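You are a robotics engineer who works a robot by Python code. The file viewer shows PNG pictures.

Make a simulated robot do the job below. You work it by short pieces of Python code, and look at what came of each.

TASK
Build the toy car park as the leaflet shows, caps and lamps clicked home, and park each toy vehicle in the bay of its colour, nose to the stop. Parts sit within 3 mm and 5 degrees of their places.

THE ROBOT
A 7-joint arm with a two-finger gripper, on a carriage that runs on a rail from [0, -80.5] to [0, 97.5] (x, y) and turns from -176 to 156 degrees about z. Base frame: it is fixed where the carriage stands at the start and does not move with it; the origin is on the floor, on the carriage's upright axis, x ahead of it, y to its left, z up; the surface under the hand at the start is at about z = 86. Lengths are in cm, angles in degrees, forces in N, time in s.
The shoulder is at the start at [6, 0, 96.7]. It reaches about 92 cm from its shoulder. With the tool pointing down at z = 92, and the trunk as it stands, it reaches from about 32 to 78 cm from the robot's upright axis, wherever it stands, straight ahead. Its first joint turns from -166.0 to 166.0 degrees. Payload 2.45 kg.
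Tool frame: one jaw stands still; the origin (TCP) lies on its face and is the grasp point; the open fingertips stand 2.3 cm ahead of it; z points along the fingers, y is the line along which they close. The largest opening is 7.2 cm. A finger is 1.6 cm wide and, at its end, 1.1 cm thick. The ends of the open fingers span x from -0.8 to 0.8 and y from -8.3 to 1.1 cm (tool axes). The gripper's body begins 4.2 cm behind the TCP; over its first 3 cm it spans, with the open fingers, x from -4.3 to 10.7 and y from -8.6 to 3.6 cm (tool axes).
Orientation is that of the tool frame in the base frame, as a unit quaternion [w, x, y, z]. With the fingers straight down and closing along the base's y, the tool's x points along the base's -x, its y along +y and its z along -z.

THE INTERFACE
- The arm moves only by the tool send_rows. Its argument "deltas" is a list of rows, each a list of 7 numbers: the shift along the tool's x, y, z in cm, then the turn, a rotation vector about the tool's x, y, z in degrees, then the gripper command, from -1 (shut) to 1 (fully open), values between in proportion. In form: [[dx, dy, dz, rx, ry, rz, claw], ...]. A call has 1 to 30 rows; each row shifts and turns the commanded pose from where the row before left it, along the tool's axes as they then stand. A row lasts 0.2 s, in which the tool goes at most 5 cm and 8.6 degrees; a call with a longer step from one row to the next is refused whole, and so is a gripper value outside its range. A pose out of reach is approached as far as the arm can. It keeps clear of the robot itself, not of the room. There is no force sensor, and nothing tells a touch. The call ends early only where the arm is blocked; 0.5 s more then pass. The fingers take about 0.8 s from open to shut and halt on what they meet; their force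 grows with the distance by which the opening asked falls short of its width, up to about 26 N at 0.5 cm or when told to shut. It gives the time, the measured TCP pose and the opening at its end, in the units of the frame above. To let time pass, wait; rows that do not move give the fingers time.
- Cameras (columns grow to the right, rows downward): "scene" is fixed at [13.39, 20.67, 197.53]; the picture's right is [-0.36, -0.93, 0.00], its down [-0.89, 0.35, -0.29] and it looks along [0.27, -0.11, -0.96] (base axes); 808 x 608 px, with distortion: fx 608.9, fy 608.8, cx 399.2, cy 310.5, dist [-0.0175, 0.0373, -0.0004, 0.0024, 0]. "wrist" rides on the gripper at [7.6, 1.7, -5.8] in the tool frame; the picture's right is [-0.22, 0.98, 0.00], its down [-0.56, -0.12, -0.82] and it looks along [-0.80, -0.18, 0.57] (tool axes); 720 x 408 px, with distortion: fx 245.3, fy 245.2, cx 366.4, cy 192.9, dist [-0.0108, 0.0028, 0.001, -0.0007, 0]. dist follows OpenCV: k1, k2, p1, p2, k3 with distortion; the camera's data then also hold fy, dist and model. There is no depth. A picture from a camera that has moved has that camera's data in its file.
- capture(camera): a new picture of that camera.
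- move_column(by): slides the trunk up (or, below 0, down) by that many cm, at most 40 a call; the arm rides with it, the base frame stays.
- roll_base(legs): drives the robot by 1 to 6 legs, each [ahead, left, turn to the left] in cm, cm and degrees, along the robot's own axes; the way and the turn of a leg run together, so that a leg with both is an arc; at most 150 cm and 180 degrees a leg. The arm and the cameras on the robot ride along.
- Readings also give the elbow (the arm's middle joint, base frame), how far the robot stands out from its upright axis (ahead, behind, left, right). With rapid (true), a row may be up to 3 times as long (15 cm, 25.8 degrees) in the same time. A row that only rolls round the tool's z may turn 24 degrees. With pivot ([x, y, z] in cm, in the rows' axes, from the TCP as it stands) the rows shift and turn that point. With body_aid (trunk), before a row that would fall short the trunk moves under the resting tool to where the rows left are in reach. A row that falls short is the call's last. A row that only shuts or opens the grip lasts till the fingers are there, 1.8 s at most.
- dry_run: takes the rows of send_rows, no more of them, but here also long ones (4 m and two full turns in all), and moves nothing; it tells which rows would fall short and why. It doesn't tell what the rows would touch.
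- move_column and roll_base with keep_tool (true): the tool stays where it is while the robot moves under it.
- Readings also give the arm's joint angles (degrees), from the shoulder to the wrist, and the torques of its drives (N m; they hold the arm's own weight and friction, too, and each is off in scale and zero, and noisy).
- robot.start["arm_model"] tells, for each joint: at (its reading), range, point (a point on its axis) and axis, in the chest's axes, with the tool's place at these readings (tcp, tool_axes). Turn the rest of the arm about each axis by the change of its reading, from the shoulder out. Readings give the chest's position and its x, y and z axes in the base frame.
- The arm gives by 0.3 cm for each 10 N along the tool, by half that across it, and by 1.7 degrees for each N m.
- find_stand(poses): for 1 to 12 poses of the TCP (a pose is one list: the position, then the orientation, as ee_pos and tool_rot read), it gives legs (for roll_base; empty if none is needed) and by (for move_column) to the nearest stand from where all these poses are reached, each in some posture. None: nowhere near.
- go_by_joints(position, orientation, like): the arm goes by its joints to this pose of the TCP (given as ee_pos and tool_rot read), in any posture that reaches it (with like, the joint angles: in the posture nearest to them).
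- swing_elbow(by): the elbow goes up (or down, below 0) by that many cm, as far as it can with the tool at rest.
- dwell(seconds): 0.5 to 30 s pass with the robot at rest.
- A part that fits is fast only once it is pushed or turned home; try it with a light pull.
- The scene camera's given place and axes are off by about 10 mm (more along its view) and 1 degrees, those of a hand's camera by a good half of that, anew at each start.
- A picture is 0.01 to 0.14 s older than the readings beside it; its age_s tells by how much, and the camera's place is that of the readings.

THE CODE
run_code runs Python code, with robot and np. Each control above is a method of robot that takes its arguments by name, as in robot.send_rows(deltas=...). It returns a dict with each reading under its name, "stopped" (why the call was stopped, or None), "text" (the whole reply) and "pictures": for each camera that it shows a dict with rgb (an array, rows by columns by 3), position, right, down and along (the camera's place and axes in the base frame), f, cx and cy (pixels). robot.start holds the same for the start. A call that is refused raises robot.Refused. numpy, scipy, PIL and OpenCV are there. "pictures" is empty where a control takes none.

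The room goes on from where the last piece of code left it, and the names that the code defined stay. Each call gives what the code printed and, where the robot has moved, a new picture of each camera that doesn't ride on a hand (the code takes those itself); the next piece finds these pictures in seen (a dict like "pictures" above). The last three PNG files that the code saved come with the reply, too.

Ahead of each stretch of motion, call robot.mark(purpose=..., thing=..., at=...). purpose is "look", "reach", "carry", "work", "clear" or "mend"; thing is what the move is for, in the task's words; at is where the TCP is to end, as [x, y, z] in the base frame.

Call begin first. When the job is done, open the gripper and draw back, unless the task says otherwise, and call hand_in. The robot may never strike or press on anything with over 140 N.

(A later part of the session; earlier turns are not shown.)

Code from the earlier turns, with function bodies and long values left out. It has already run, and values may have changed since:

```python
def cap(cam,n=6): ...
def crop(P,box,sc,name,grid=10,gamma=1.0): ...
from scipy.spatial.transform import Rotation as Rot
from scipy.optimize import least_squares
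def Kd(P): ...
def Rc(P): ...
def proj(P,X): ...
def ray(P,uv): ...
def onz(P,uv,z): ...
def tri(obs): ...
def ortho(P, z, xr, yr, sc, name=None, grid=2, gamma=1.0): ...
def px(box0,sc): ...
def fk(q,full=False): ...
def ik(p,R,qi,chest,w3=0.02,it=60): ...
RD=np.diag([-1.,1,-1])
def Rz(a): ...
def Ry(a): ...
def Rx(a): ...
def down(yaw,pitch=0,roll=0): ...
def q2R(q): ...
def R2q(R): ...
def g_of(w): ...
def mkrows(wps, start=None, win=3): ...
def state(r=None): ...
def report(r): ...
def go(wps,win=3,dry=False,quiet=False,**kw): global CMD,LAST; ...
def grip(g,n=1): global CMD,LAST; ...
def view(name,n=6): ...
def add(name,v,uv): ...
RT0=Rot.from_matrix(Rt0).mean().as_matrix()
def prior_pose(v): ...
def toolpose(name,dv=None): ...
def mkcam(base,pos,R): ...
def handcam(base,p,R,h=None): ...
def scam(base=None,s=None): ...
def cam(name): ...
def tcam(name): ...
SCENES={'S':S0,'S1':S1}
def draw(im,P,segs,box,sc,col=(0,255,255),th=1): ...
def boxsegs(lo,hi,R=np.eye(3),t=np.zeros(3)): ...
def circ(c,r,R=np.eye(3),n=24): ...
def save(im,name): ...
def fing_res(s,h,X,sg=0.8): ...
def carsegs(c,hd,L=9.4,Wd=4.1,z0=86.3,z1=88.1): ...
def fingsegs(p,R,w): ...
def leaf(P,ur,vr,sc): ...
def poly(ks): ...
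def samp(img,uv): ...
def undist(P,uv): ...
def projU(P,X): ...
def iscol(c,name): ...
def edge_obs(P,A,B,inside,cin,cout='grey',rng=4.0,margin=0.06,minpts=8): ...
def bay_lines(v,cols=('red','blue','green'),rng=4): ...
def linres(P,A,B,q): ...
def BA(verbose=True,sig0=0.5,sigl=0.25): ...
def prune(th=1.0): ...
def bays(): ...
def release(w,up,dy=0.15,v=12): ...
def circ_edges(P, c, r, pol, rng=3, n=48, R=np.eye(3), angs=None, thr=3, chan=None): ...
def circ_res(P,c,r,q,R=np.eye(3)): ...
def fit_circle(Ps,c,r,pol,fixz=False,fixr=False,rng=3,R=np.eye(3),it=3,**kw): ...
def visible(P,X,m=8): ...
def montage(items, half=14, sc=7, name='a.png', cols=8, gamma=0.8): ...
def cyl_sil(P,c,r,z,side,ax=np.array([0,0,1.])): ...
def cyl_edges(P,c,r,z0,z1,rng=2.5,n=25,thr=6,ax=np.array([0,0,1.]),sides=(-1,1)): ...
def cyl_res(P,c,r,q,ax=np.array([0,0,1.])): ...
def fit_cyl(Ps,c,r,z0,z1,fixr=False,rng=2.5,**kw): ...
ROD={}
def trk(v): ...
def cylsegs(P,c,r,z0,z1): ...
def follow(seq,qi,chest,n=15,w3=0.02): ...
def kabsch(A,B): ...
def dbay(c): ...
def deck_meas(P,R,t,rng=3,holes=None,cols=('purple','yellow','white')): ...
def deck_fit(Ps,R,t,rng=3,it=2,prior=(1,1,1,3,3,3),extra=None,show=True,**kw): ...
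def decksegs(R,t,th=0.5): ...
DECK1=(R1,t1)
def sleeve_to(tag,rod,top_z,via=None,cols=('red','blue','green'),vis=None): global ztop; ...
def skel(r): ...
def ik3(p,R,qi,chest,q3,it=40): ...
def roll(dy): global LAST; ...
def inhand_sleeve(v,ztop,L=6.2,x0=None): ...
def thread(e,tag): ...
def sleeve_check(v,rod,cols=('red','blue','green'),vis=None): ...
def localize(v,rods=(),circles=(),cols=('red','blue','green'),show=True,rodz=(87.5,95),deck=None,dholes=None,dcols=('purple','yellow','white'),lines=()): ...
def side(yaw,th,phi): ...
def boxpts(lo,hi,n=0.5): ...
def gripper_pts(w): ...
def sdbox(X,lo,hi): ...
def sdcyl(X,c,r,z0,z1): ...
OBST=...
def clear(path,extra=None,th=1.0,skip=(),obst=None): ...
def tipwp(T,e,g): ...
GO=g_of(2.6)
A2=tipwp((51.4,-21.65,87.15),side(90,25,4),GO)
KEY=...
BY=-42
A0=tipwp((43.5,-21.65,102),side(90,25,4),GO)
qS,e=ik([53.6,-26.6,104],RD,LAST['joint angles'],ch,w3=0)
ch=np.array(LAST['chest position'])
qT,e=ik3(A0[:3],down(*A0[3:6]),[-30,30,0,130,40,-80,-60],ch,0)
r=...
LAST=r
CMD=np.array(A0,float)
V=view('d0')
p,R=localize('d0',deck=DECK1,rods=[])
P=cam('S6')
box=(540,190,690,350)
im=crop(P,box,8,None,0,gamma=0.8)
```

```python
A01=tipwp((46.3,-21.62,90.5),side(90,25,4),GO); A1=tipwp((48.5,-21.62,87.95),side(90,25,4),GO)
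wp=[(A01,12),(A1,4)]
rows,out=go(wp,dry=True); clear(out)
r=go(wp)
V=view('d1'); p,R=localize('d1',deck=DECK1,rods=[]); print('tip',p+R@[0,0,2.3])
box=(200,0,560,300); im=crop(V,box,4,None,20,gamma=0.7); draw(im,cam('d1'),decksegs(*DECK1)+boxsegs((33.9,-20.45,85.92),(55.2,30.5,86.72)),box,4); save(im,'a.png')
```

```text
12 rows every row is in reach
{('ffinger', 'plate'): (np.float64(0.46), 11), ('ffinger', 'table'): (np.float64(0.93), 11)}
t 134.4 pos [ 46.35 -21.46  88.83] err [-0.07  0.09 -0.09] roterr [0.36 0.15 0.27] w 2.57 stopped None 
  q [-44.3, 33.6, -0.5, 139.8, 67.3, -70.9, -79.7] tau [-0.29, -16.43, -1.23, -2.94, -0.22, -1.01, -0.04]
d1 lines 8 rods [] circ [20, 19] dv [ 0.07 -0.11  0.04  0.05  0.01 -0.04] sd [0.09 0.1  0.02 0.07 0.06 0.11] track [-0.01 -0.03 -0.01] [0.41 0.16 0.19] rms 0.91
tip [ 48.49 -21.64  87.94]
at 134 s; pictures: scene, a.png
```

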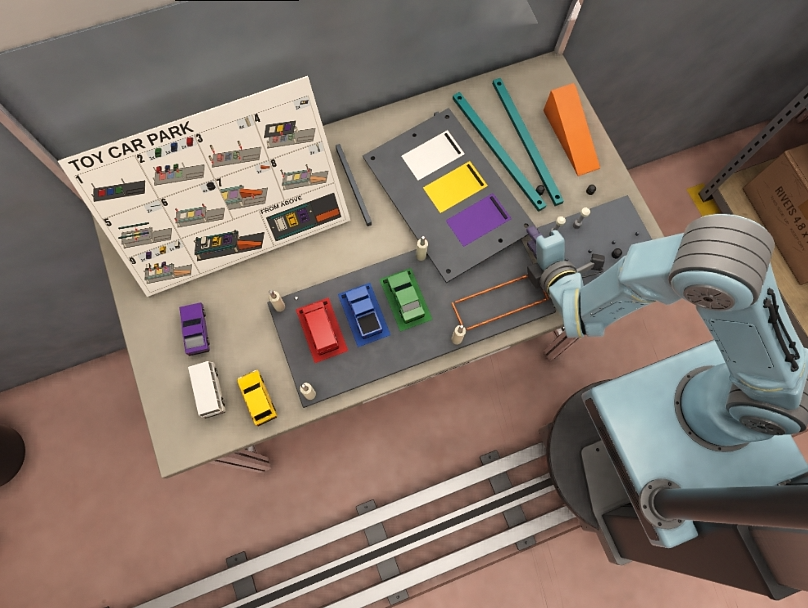

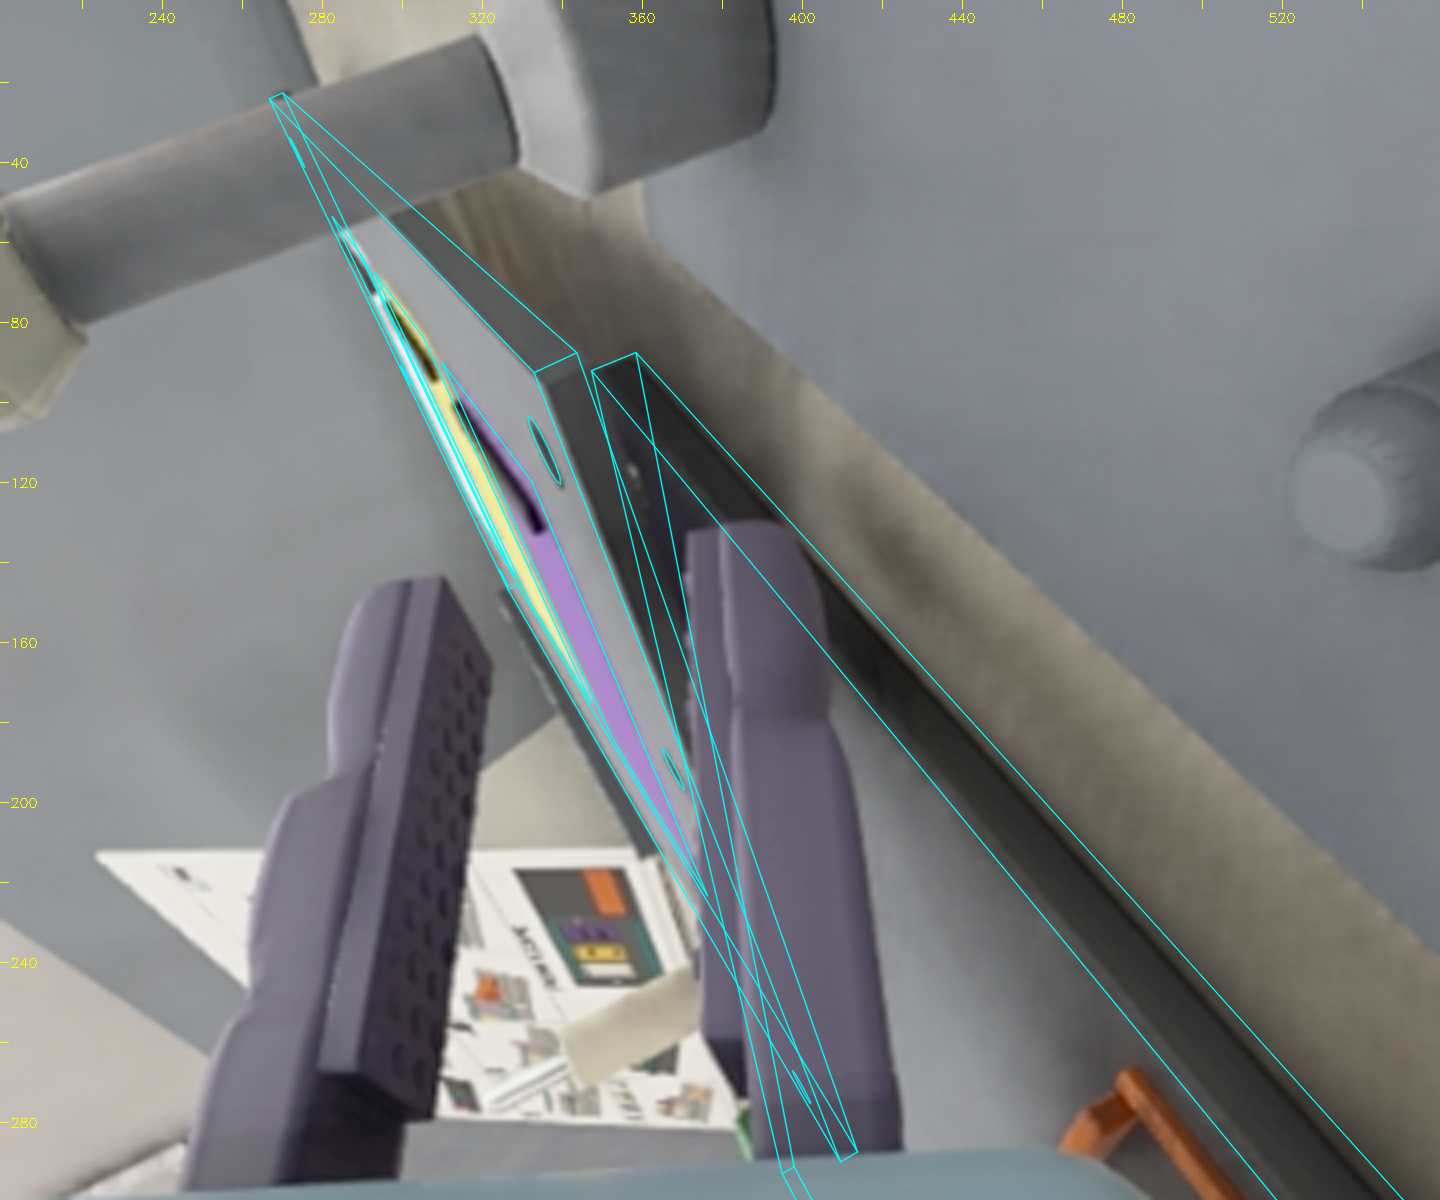

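```python
tau_free=np.array(LAST['joint torques'])
wp=[(tipwp((49.6,-21.62,87.4),side(90,25,4),GO),3),(tipwp((51.35,-21.62,87.1),side(90,25,4),GO),3)]
r=go(wp)
V=view('d2'); p,R=localize('d2',deck=DECK1,rods=[]); print('tip',p+R@[0,0,2.3])
box=(200,0,560,300); im=crop(V,box,4,None,20,gamma=0.7); draw(im,cam('d2'),decksegs(*DECK1)[:12],box,4); save(im,'a.png')
```

```text
t 136.2 pos [ 49.33 -21.62  88.02] err [ 0.06 -0.07 -0.05] roterr [0.36 0.15 0.27] w 2.57 stopped None 
  q [-41.8, 36.0, -1.3, 136.0, 63.8, -68.9, -80.8] tau [-0.68, -17.08, -1.4, -3.31, -0.19, -1.09, 0.0]
d2 lines 3 rods [] circ [17, 17, 24] dv [ 0.01 -0.   -0.01 -0.11 -0.19  0.01] sd [0.06 0.06 0.01 0.1  0.08 0.1 ] track [ 0.01  0.02 -0.01] [ 0.2  -0.08  0.25] rms 1.92
tip [ 51.36 -21.59  87.09]
at 136 s; pictures: scene, a.png
```

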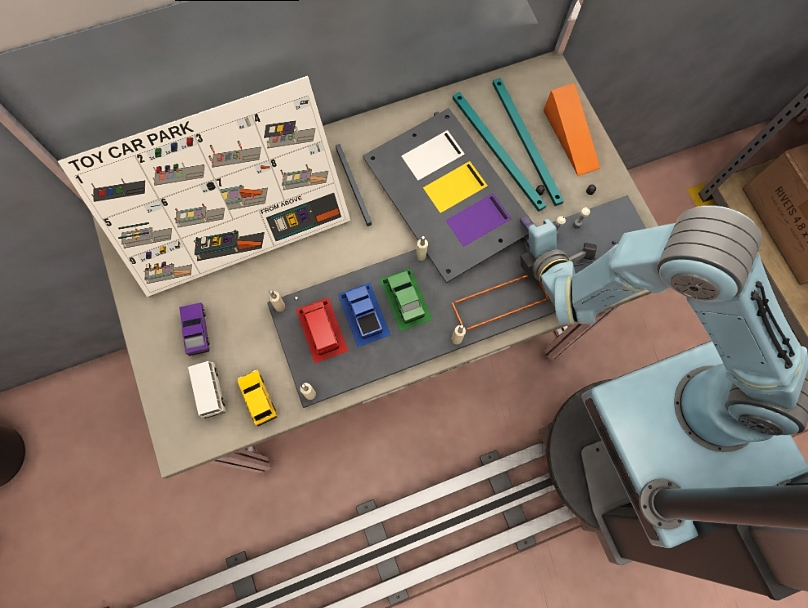

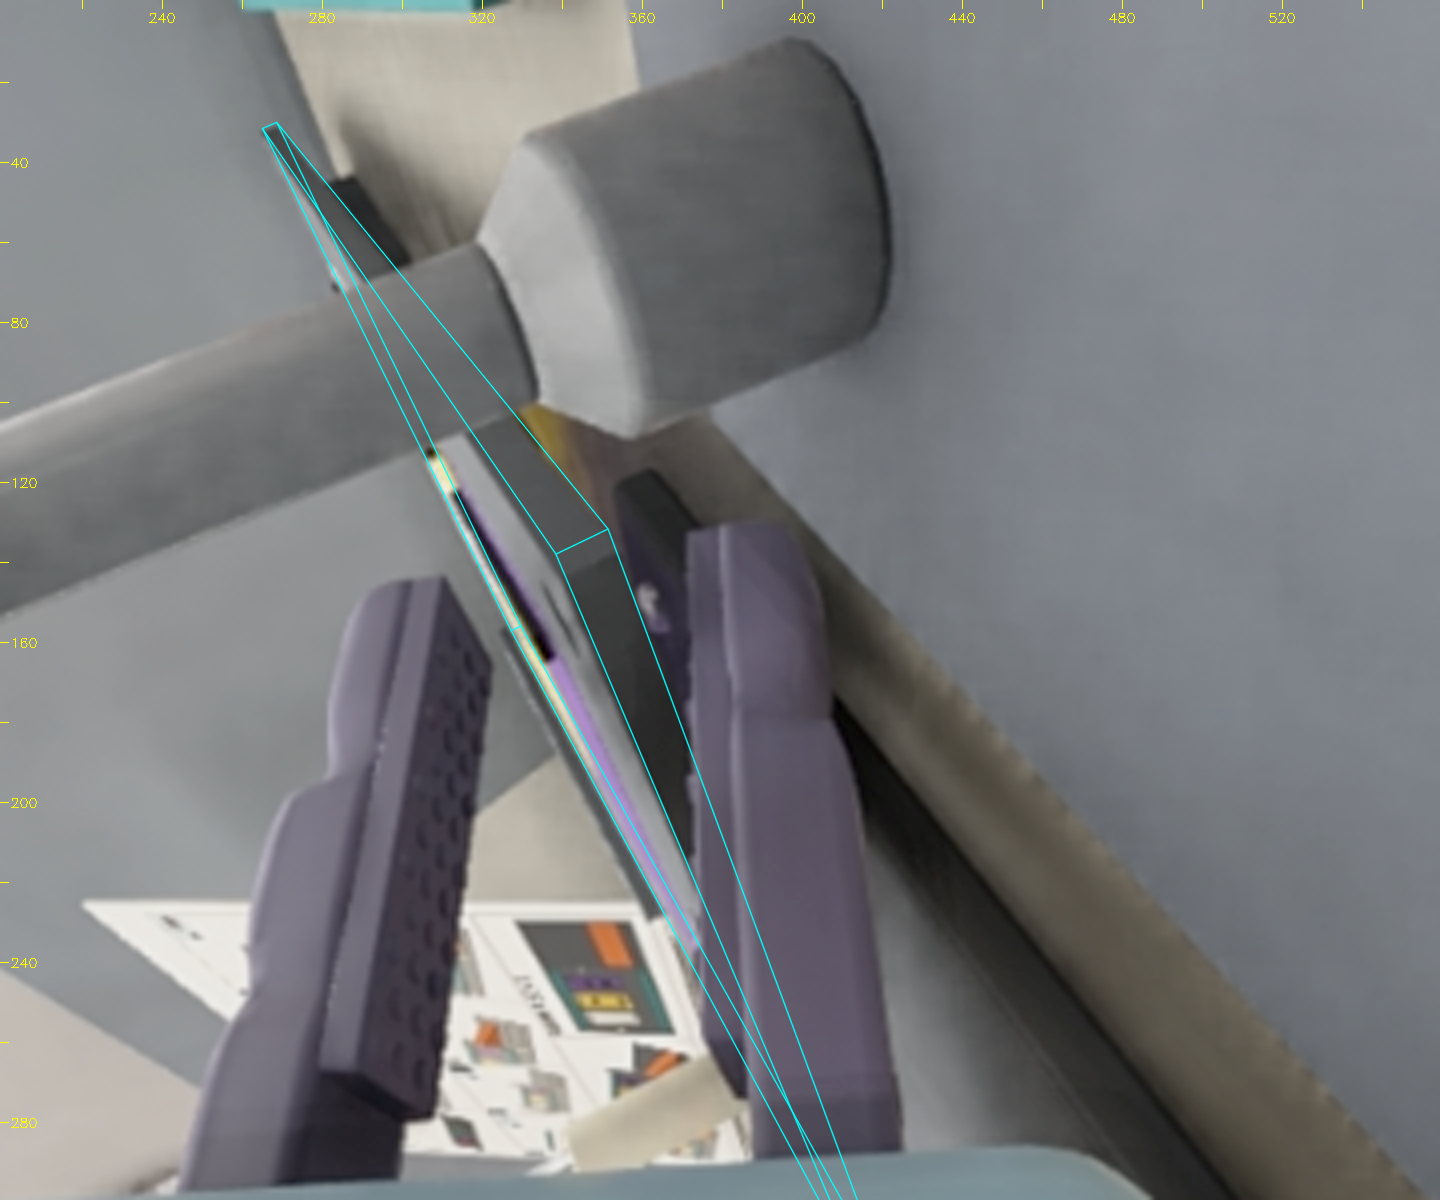

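```python
A25=tipwp((51.42,-21.62,88.6),side(90,22,4.5),g_of(2.4)); A3=tipwp((51.9,-21.6,92.06),side(90,8.2,5.5),g_of(1.8))
wp=[(A25,3,15),(A3,4,15)]
rows,out=go(wp,dry=True); clear(out)
robot.mark(purpose='work',thing='deck',at=[float(v) for v in A3[:3]])
r=go(wp)
V=view('d3'); p,R=toolpose('d3'); SCENES['S7']=cap('scene',8)
# guess of the deck pose: near edge on the finger, far edge resting
R1,t1=DECK1; Rg=Rz(-80)@Rx(-8.1)@Ry(-5.6); tg=np.array([50.2,-21.6,92.3])-Rg@np.array([8.45,-16.2,-0.5])
def onfinger(R_,t_): return np.array([(R_.T@(p+R@np.array([0,0,1.2])-t_))[2]+0.5])/0.05
R2,t2=deck_fit([cam('S7')],Rg,tg,rng=5,it=3,extra=onfinger); print('tip in deck frame',R2.T@(p+R@[0,0,2.3]-t2),'rod',R2.T@(np.array([*ROD['FR'],89.5])-t2),'FL',R2@[-10.5,16.2,-.5]+t2)
box=(200,0,560,300); im=crop(V,box,3,None,20,gamma=0.7); draw(im,cam('d3'),decksegs(R2,t2)[:12],box,3); save(im,'a.png')
box=(350,90,620,340); im=crop(SCENES['S7'],box,4,None,20); draw(im,cam('S7'),decksegs(R2,t2),box,4); save(im,'b.png')
```

```text
9 rows every row is in reach
{('ffinger', 'table'): (np.float64(0.25), 0), ('ffinger', 'plate'): (np.float64(0.41), 0), ('housing', 'plate'): (np.float64(0.59), 0), ('housing', 'frame'): (np.float64(0.88), 0), ('camera', 'pins'): (np.float64(0.92), 0), ('flange', 'plate'): (np.float64(0.97), 0), ('flange', 'frame'): (np.float64(0.62), 0)}
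t 138.4 pos [ 49.63 -21.67  92.33] err [ 0.01 -0.1  -0.06] roterr [ 0.11 -0.04  0.16] w 1.9 stopped None 
  q [-47.4, 37.1, -6.8, 137.8, 69.2, -89.7, -69.5] tau [-0.27, -17.87, -2.06, -2.87, -0.14, -1.34, 0.02]
deck t [ 64.82 -10.46  89.59] rpy [ -8.02  -5.56 -79.11] sd [0.03 0.02 0.06 0.2  0.1  0.06] rms 0.59 [(12, 5)]
tip in deck frame [  8.76 -14.87  -0.55] rod [-11.86  -9.21  -0.23] FL [78.58  2.56 85.84]
at 138 s; pictures: scene, a.png, b.png
```

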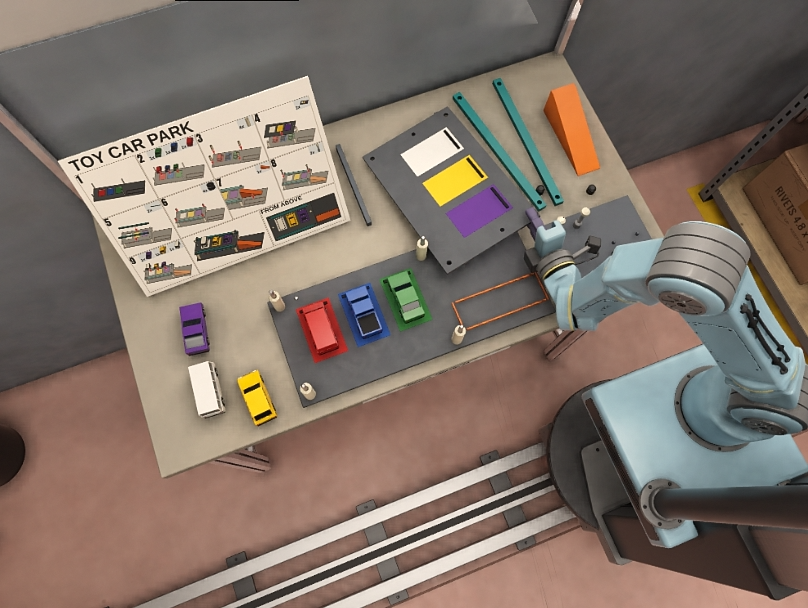

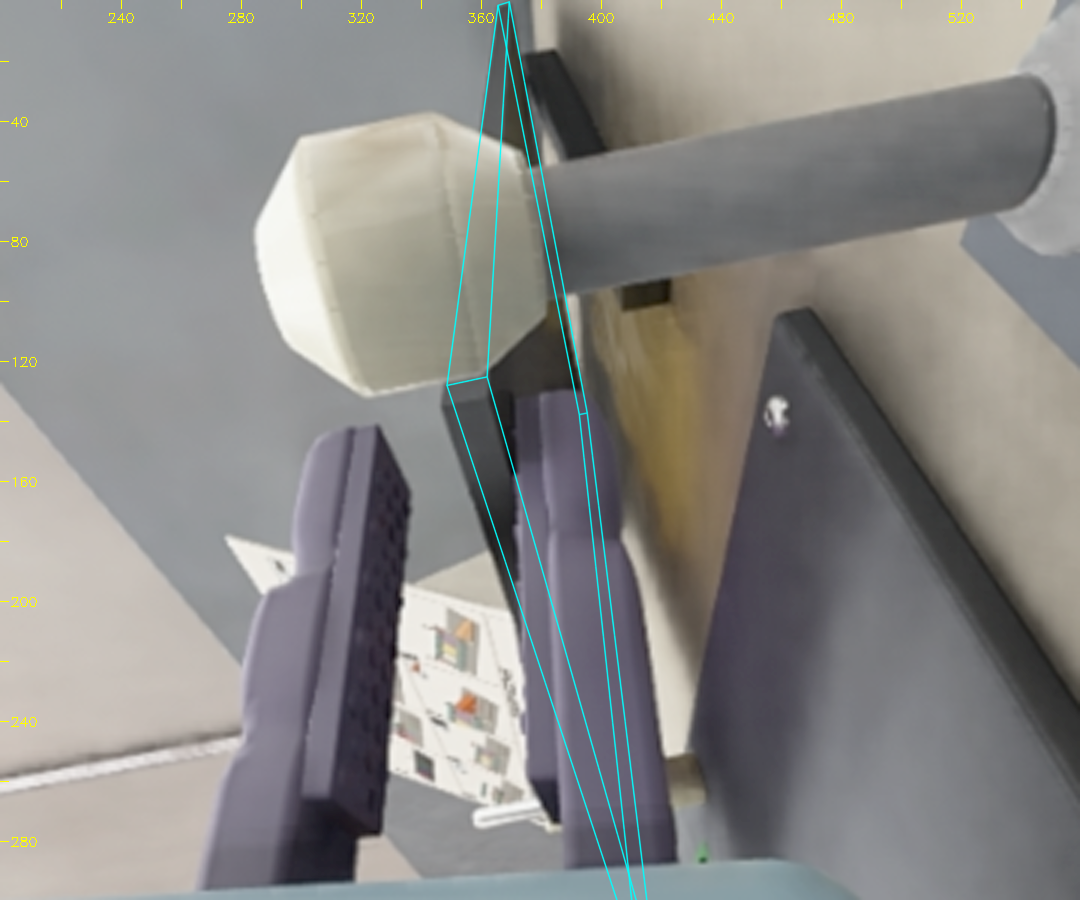

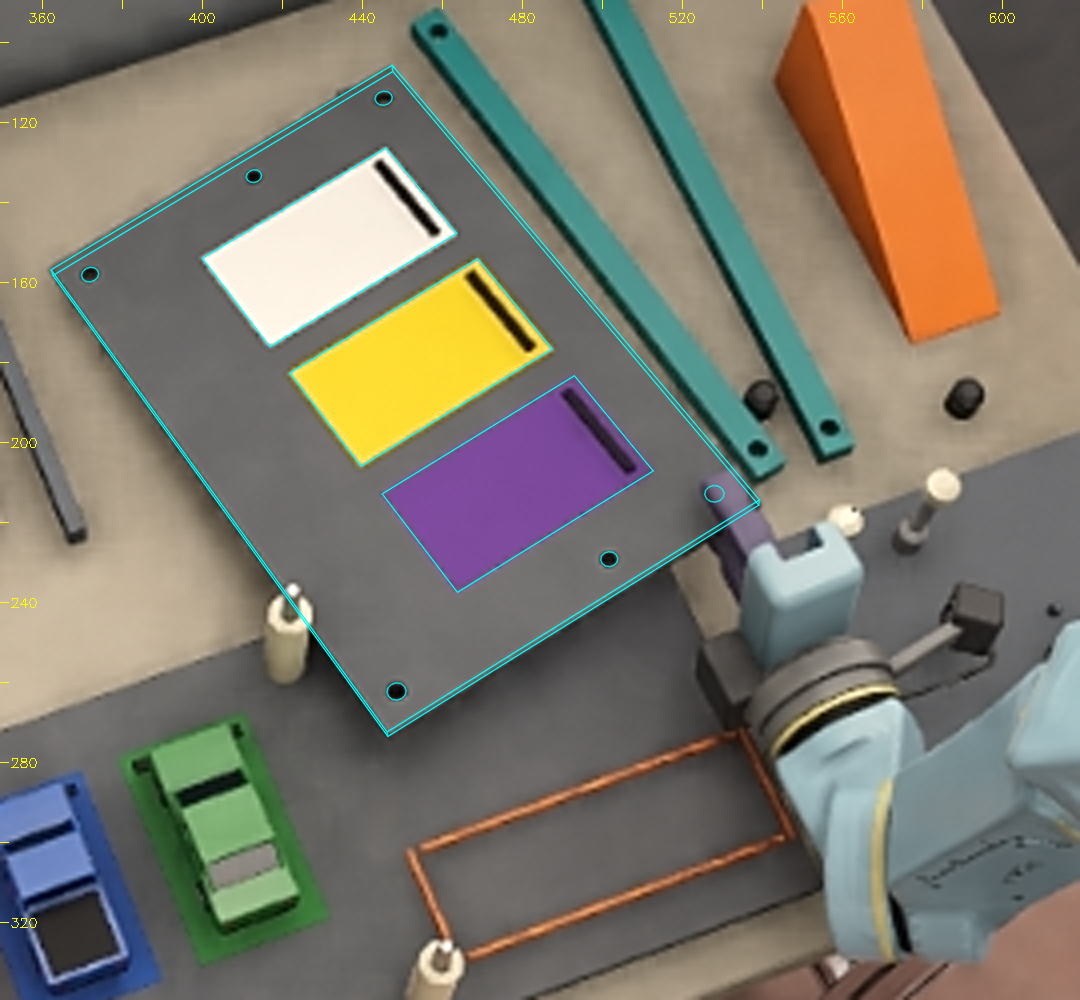

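```python
def euler_of(R,ref):
    s=least_squares(lambda e:Rot.from_matrix(down(*e).T@R).as_rotvec(),np.array(ref,float)); return s.x
RG=down(180,0,90)   # tool axes in the deck's frame when gripping the middle of the purple end
def deckwp(Rd,td,X,Ytip,dyaw,g,ref):
    Rt=Rd@Rz(dyaw)@RG; e=euler_of(Rt,ref); T=Rd@np.array([X,Ytip,-0.53])+td
    return tipwp(T,e,g)
print((R2.T@R@RG.T).round(3))
B1=deckwp(R2,t2,4.0,-13.2,-9,g_of(1.8),CMD[3:6]); B2=deckwp(R2,t2,-0.25,-11.4,0,g_of(1.8),CMD[3:6]); print(np.array(B1),np.array(B2))
rows,out=mkrows([(B1,3.5),(B2,3.5)]); clear(out,th=1.5)
r=go([(B1,3.5)])
V=view('d4'); p,R=toolpose('d4'); SCENES['S8']=cap('scene',8)
R3,t3=deck_fit([cam('S8')],R2,t2,rng=5,it=3,extra=onfinger); print('tip in deck frame',R3.T@(p+R@[0,0,2.3]-t3),'rod',R3.T@(np.array([*ROD['FR'],89.5])-t3),'FL',R3@[-10.5,16.2,-.5]+t3)
box=(350,90,620,340); im=crop(SCENES['S8'],box,4,None,20); draw(im,cam('S8'),decksegs(R3,t3),box,4); save(im,'b.png')
```

```text
[[ 0.98  0.18  0.03]
 [-0.18  0.98  0.02]
 [-0.03 -0.02  1.  ]]
[ 50.36 -16.77  91.57  91.92   6.74  82.94  -0.5 ] [ 51.35 -12.66  90.95 100.89   5.56  81.98  -0.5 ]
{('flange', 'frame'): (np.float64(0.78), 15), ('wrist', 'plate'): (np.float64(0.77), 15), ('flange', 'plate'): (np.float64(1.06), 15), ('wrist', 'frame'): (np.float64(0.99), 15)}
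t 140.7 pos [ 50.38 -16.68  91.57] err [ 0.02  0.09 -0.  ] roterr [-0.21 -0.12 -0.04] w 1.9 stopped None 
  q [-50.8, 40.4, -5.9, 131.2, 72.1, -88.4, -74.6] tau [-1.0, -18.69, -1.74, -3.84, -0.22, -1.33, 0.04]
deck t [65.7  -9.94 89.5 ] rpy [ -7.7   -5.11 -79.85] sd [0.03 0.02 0.05 0.2  0.09 0.06] rms 0.47 [(12, 5)]
tip in deck frame [  4.35 -14.09  -0.53] rod [-11.39 -10.3   -0.37] FL [79.63  2.94 85.91]
at 141 s; pictures: scene, b.png
```

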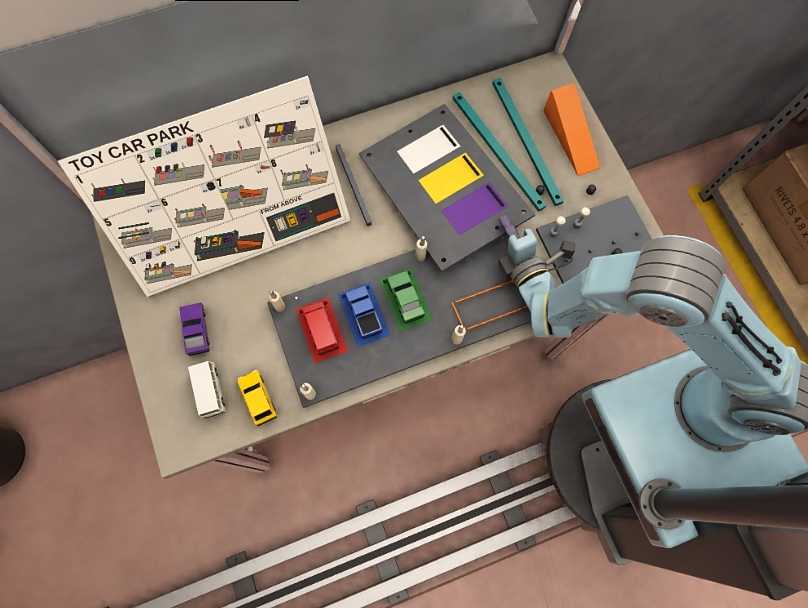

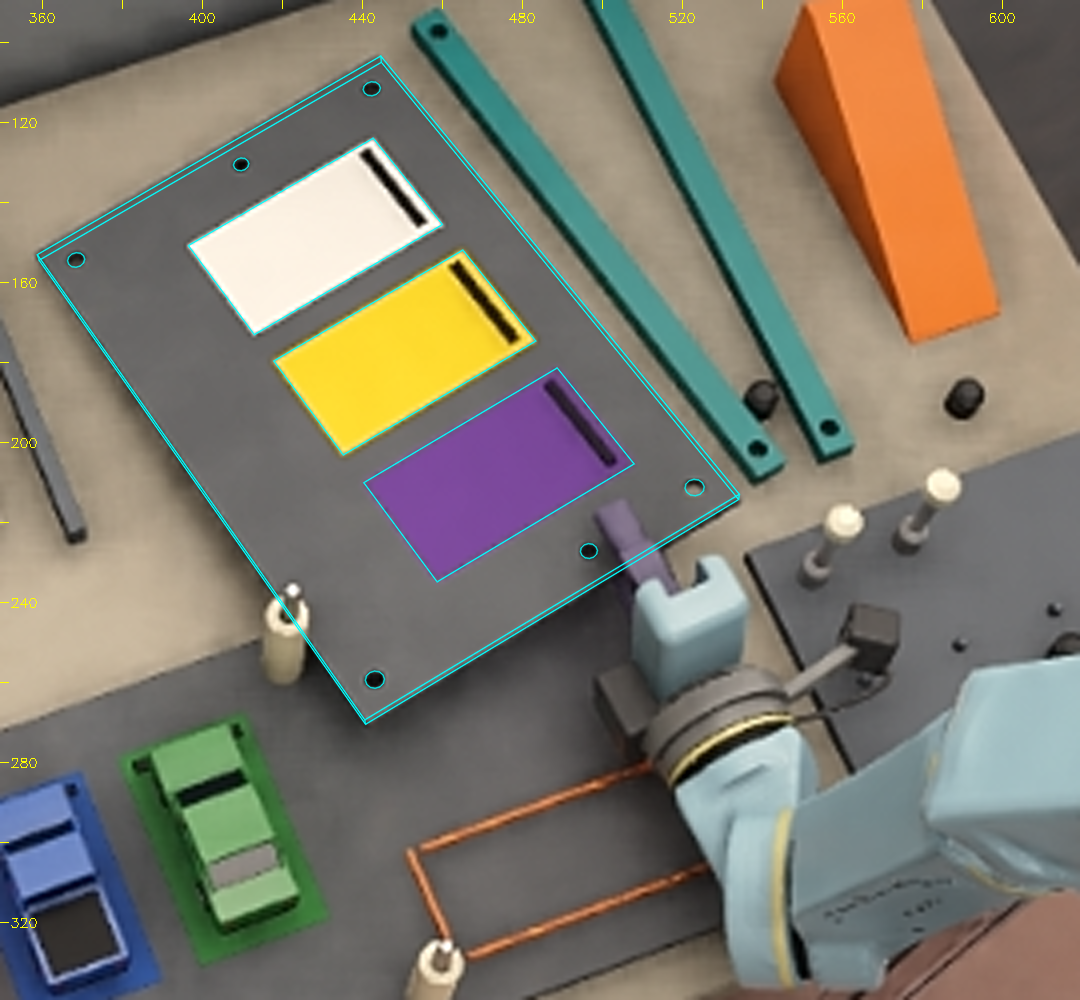

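```python
B2=deckwp(R3,t3,-0.05,-12.75,0,g_of(1.8),CMD[3:6]); B2[2]+=0.25; B2[5]-=0.45; print(np.array(B2))
rows,out=mkrows([(B2,2.5,10)]); clear(out,th=1.5)
r=go([(B2,2.5,10)])
V=view('d5'); p,R=toolpose('d5'); SCENES['S9']=cap('scene',8)
R4,t4=deck_fit([cam('S9')],R3,t3,rng=5,it=3,extra=onfinger); print('tip in deck frame',R4.T@(p+R@[0,0,2.3]-t4),'rod',R4.T@(np.array([*ROD['FR'],89.5])-t4),'FL',R4@[-10.5,16.2,-.5]+t4)
print('tool vs deck',np.degrees(Rot.from_matrix(R4.T@R@RG.T).as_rotvec()))
box=(350,90,620,340); im=crop(SCENES['S9'],box,4,None,20); draw(im,cam('S9'),decksegs(R4,t4),box,4); save(im,'b.png')
box=(200,0,560,300); im=crop(V,box,3,None,20,gamma=0.7); draw(im,cam('d5'),decksegs(R4,t4)[:12],box,3); save(im,'a.png')
```

```text
[ 50.91 -12.4   91.23 100.15   5.11  81.85  -0.5 ]
{('flange', 'frame'): (np.float64(0.97), 10), ('wrist', 'plate'): (np.float64(1.13), 10), ('flange', 'plate'): (np.float64(1.37), 10), ('wrist', 'frame'): (np.float64(1.46), 10)}
t 143.2 pos [ 50.98 -12.28  91.13] err [ 0.07  0.12 -0.1 ] roterr [-0.07  0.13 -0.12] w 1.9 stopped None 
  q [-50.0, 41.0, -4.0, 127.6, 63.5, -84.4, -76.0] tau [-1.31, -19.3, -1.53, -4.32, -0.21, -1.37, -0.03]
deck t [66.35 -9.81 89.56] rpy [ -8.03  -4.94 -79.69] sd [0.03 0.02 0.05 0.19 0.09 0.06] rms 0.51 [(12, 6)]
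tip in deck frame [ -0.16 -13.37  -0.53] rod [-11.41 -10.91  -0.6 ] FL [80.23  3.11 85.91]
tool vs deck [-0.28 -0.08 -0.25]
at 143 s; pictures: scene, b.png, a.png
```

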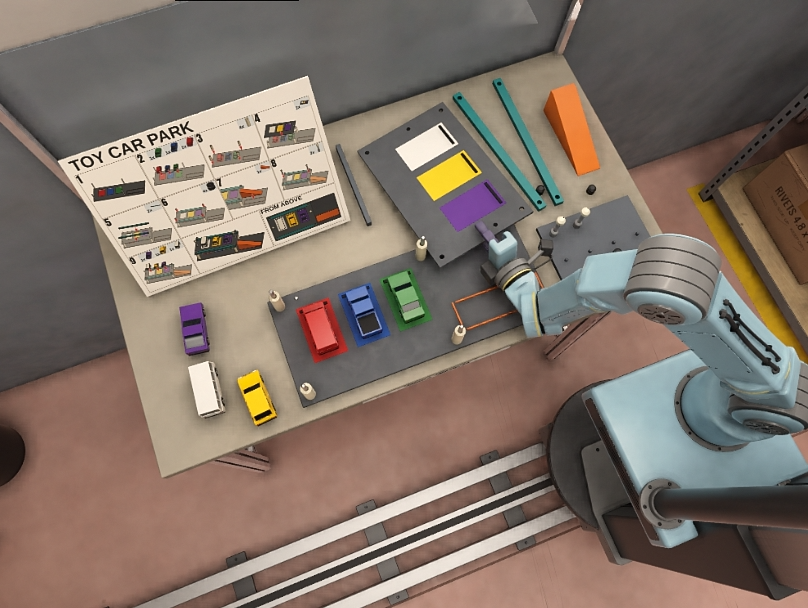

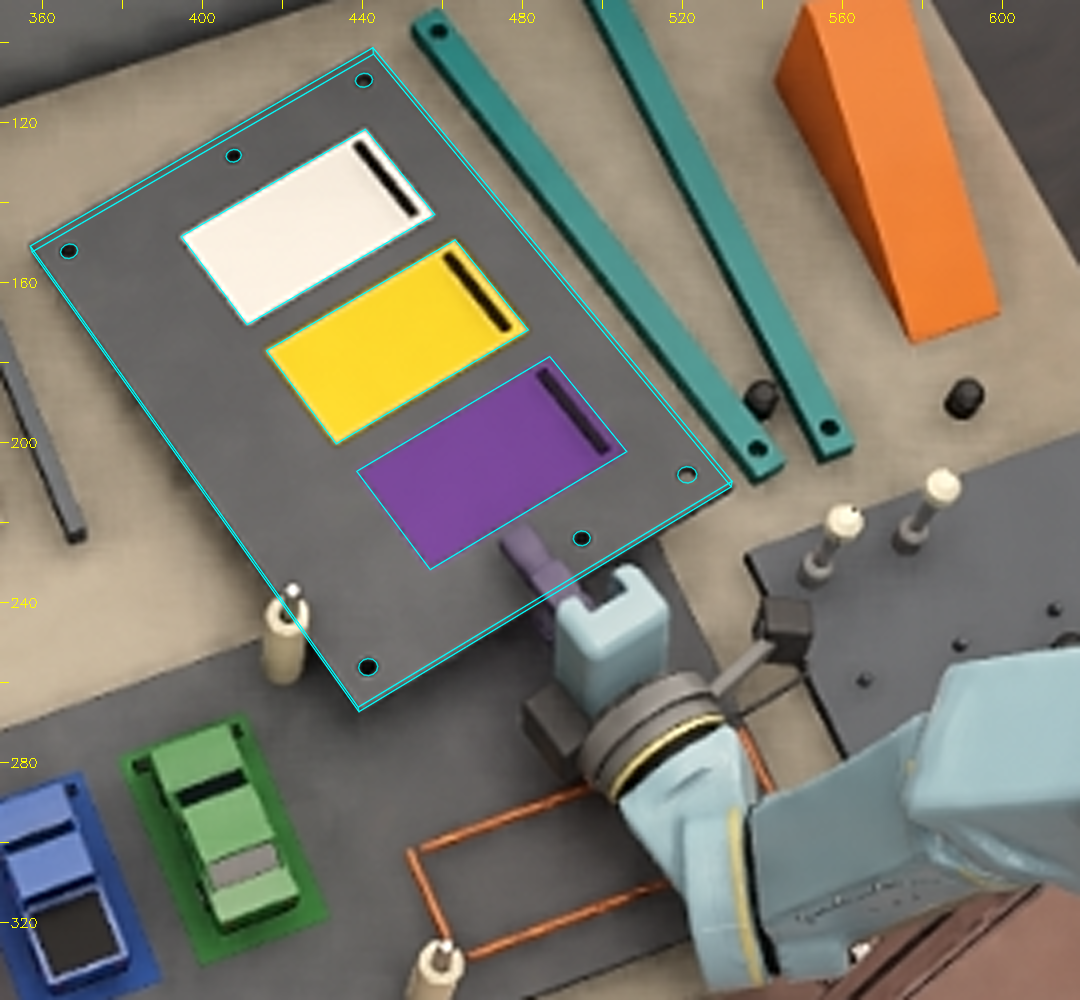

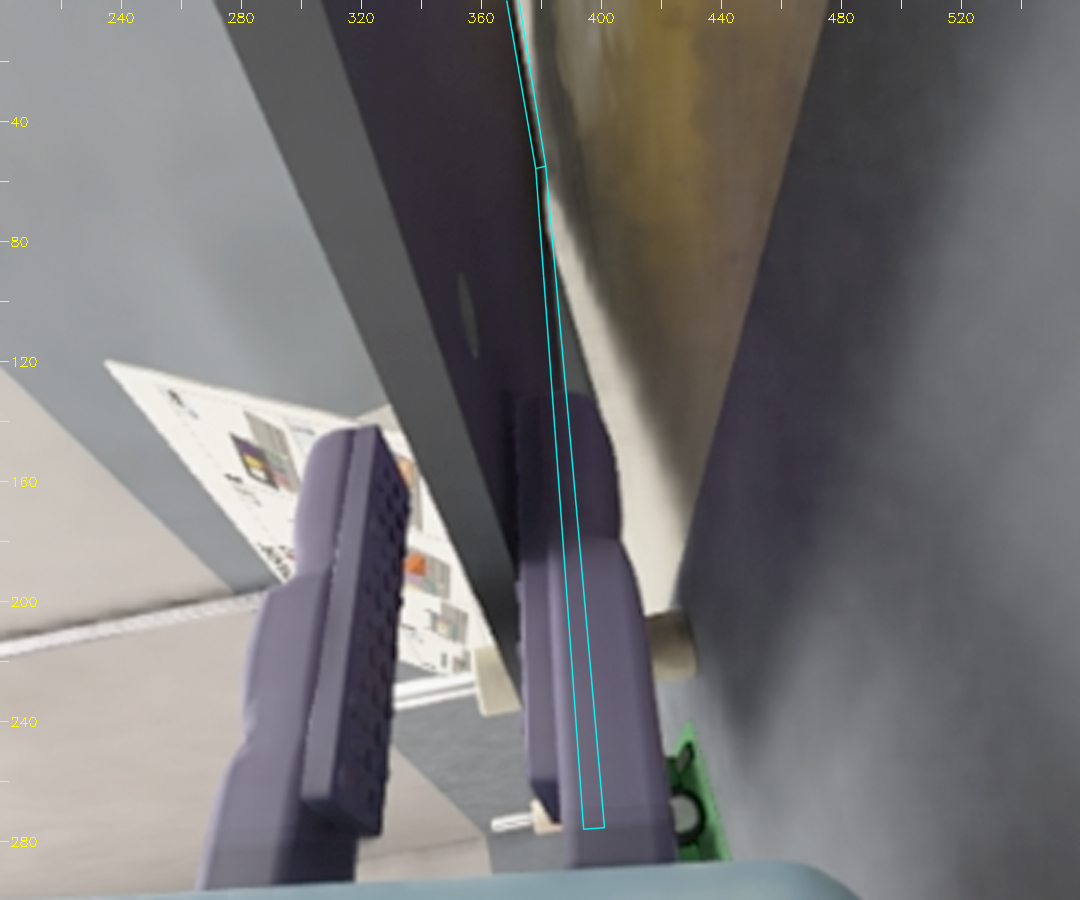

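```python
r=grip(-1); V=view('d6',3)
robot.mark(purpose='carry',thing='deck',at=[44.56,-1.6,93.8])
wp=[([CMD[0],CMD[1]-0.6,92.3,100.15,3,86],2.5,6),([CMD[0]-0.3,CMD[1]-1.0,94.5,100.15,0,90.5],3,6)]
r=go(wp)
V=view('d7'); p,R=toolpose('d7'); SCENES['S10']=cap('scene',8)
p5,R5=toolpose('d5'); Rh=R5.T@R4; th_=R5.T@(t4-p5)
R5d,t5d=deck_fit([cam('S10')],R@Rh@Rx(-1),p+R@th_-[0,0,0.3],rng=5,it=3,extra=onfinger); print('tip in deck frame',R5d.T@(p+R@[0,0,2.3]-t5d),'FL',R5d@[-10.5,16.2,-.5]+t5d)
print('tool vs deck',np.degrees(Rot.from_matrix(R5d.T@R@RG.T).as_rotvec()))
box=(350,70,620,320); im=crop(SCENES['S10'],box,4,None,20); draw(im,cam('S10'),decksegs(R5d,t5d),box,4); save(im,'b.png')
box=(200,0,560,300); im=crop(V,box,3,None,20,gamma=0.7); draw(im,cam('d7'),decksegs(R5d,t5d)[:12],box,3); save(im,'a.png')
```

```text
t 144.0 pos [ 50.98 -12.28  91.14] err [ 0.07  0.12 -0.09] roterr [ 0.28  0.04 -0.14] w 0.58 stopped None 
  q [-50.1, 41.1, -4.0, 127.6, 63.6, -84.8, -75.4] tau [-0.79, -18.82, -1.87, -3.74, -0.19, -1.3, -0.1]
t 146.5 pos [ 50.67 -13.51  94.48] err [ 0.06 -0.11 -0.02] roterr [-0.3   0.24 -0.05] w 0.58 stopped None 
  q [-50.0, 39.6, -5.1, 130.3, 65.4, -95.9, -64.7] tau [-0.54, -20.28, -2.12, -4.36, -0.16, -1.83, -0.02]
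deck t [ 65.97 -10.69  95.02] rpy [ -0.07  -0.89 -79.49] sd [0.02 0.02 0.05 0.22 0.11 0.06] rms 0.72 [(12, 5)]
tip in deck frame [ -0.09 -13.34  -0.5 ] FL [79.99  2.58 94.34]
tool vs deck [ 0.3   0.6  -0.31]
at 147 s; pictures: scene, b.png, a.png
```

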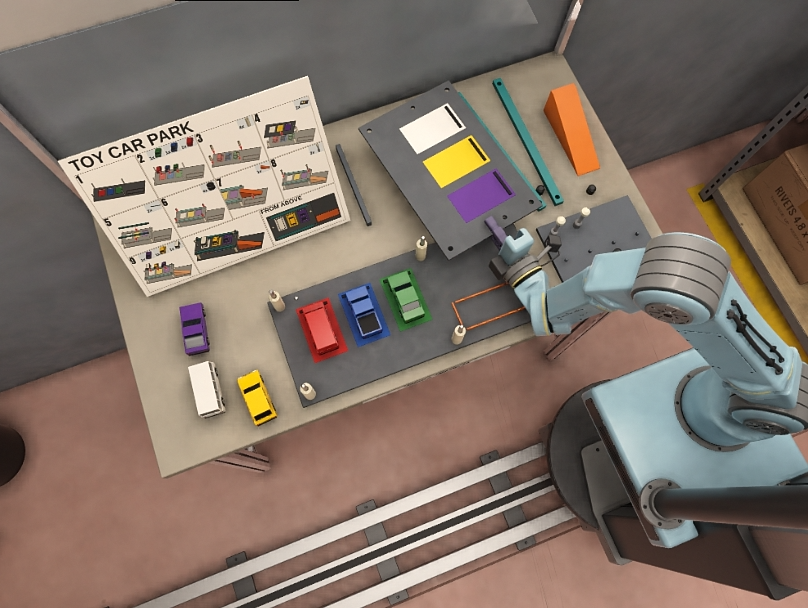

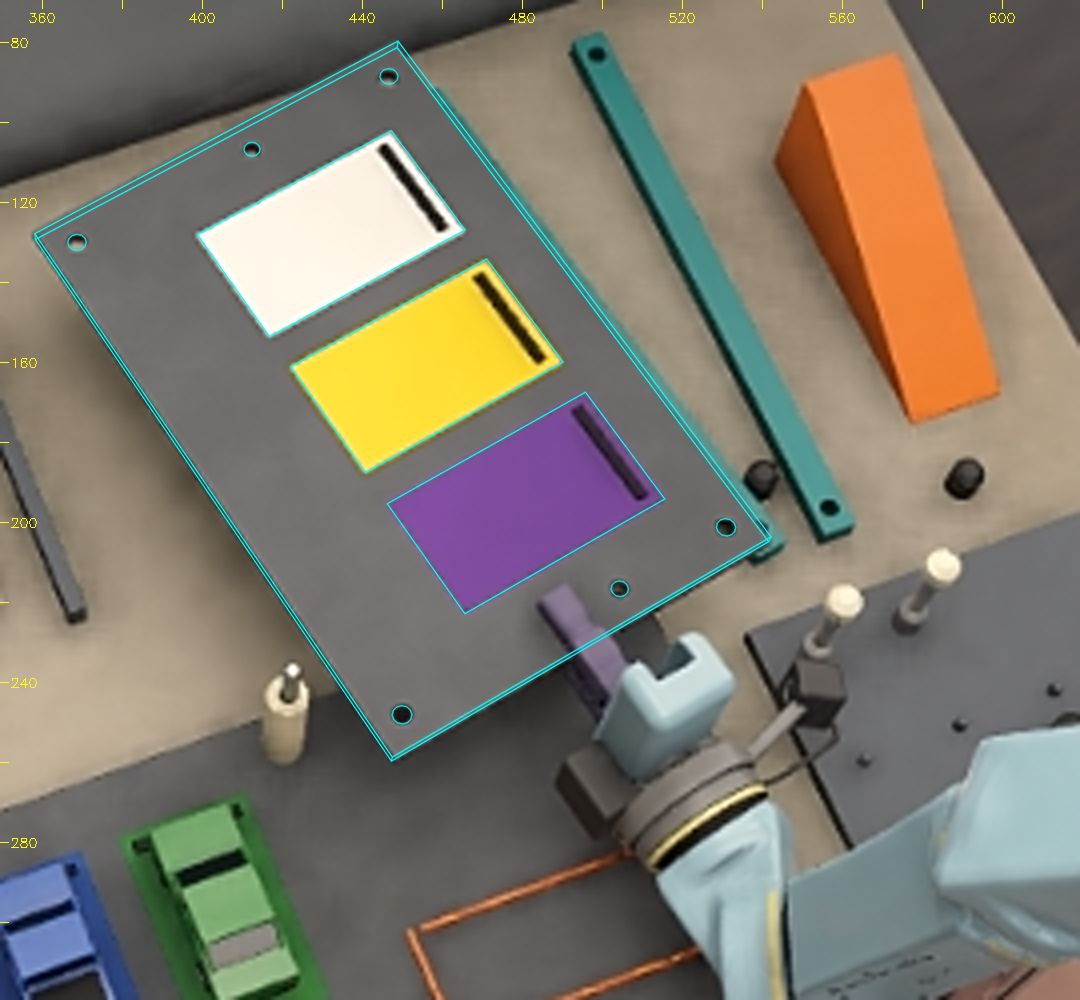

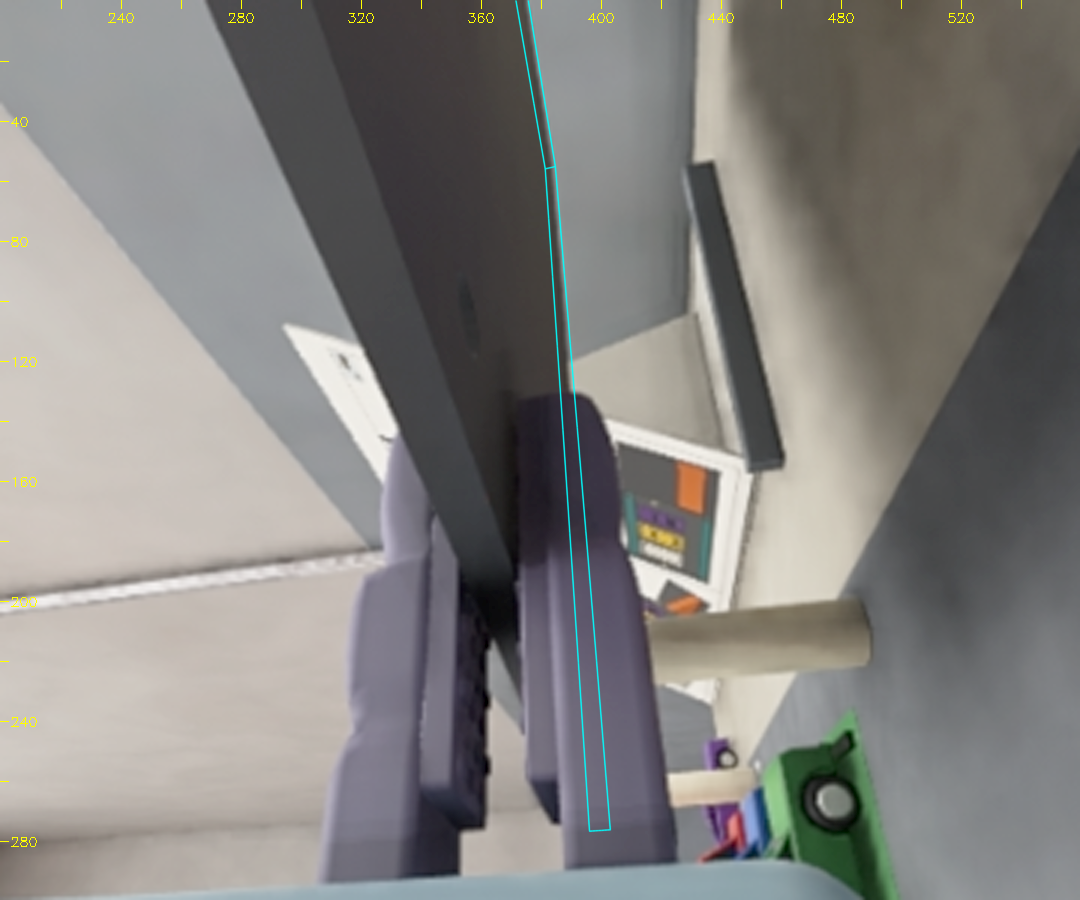

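```python
Rh=R.T@R5d; th_=R.T@(t5d-p); print(th_)
DP=boxpts((-10.5,-16.2,-0.6),(10.5,16.2,0.3),0.7)@Rh.T+th_
def wwp(wc,yaw,roll=90.5): e=np.array([yaw,0,roll]); return [*(np.array(wc)+down(*e)@[0,0,18.16]),*e]
fin=[44.47,-1.64,97.2,179.8,-0.3,90.3]
wp=[(wwp((32.3,-17.3,98.5),100.15),6,20),(wwp((30.5,-20.5,101),110),8,20),(wwp((32,-21,101),130),10,22),(wwp((37,-20.5,100.5),152),10,22),([fin[0],fin[1],99,*fin[3:]],10,22),(fin,4)]
rows,out=go(wp,dry=True); clear(out,extra={'deck':DP},th=3.0)
```

```text
[ 0.02 -0.43 15.64]
27 rows every row is in reach
{('camera', 'lamps'): (np.float64(1.92), 0), ('wrist', 'table'): (np.float64(2.72), 0), ('wrist', 'plate'): (np.float64(2.02), 0), ('wrist', 'frame'): (np.float64(2.46), 0), ('deck', 'rods'): (np.float64(1.36), 26), ('deck', 'leaflet'): (np.float64(0.17), 13), ('wrist', 'lamps'): (np.float64(2.21), 26)}
at 147 s; pictures: scene
```

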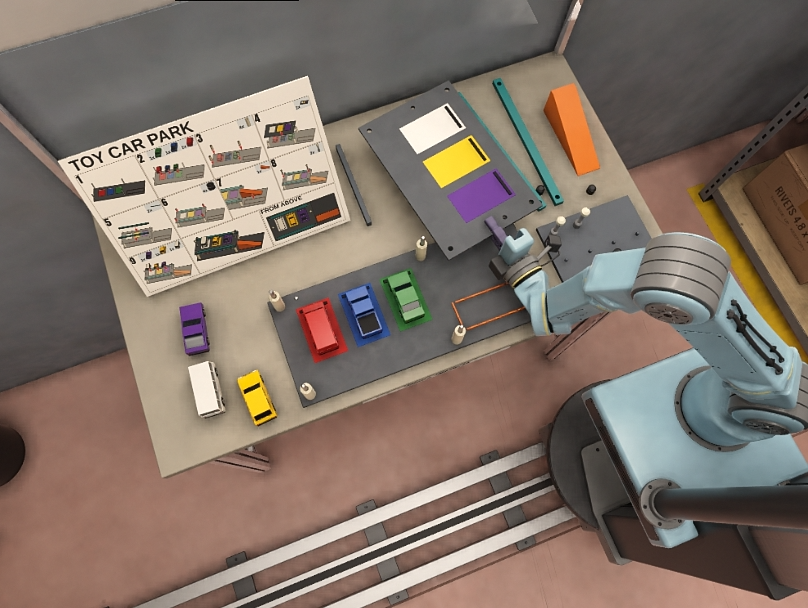

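```python
wp=[(wwp((32.0,-17.6,98.5),100.15),7,20),(wwp((29,-21.5,103),106),10,20),(wwp((29,-23,103.5),128),12,24),(wwp((34,-22.5,102.5),152),12,24),(wwp((41.5,-20.3,100.5),172),12,24),([fin[0],fin[1],99.2,*fin[3:]],8,20),(fin,4)]
rows,out=go(wp,dry=True); clear(out,extra={'deck':DP},th=4.0)
ch=np.array(LAST['chest position']); q=np.array(LAST['joint angles']); qs=[]
for o in out: q,e=ik(o[:3],down(*o[3:6]),q,ch,w3=0); qs.append(q)
print(np.min(qs,0),np.max(qs,0))
```

```text
27 rows every row is in reach
{('camera', 'lamps'): (np.float64(1.93), 0), ('flange', 'plate'): (np.float64(3.7), 0), ('flange', 'frame'): (np.float64(3.3), 0), ('wrist', 'table'): (np.float64(2.77), 0), ('wrist', 'plate'): (np.float64(2.07), 0), ('wrist', 'frame'): (np.float64(2.51), 0), ('deck', 'lamps'): (np.float64(3.64), 0), ('deck', 'rods'): (np.float64(1.36), 26), ('wrist', 'lamps'): (np.float64(2.21), 26)}
[-50.02  21.04  -5.11 116.44 -31.83 -95.93 -70.28] [-33.08  40.14  -0.89 142.02  65.53 -86.78 -40.14]
at 147 s; pictures: scene
```

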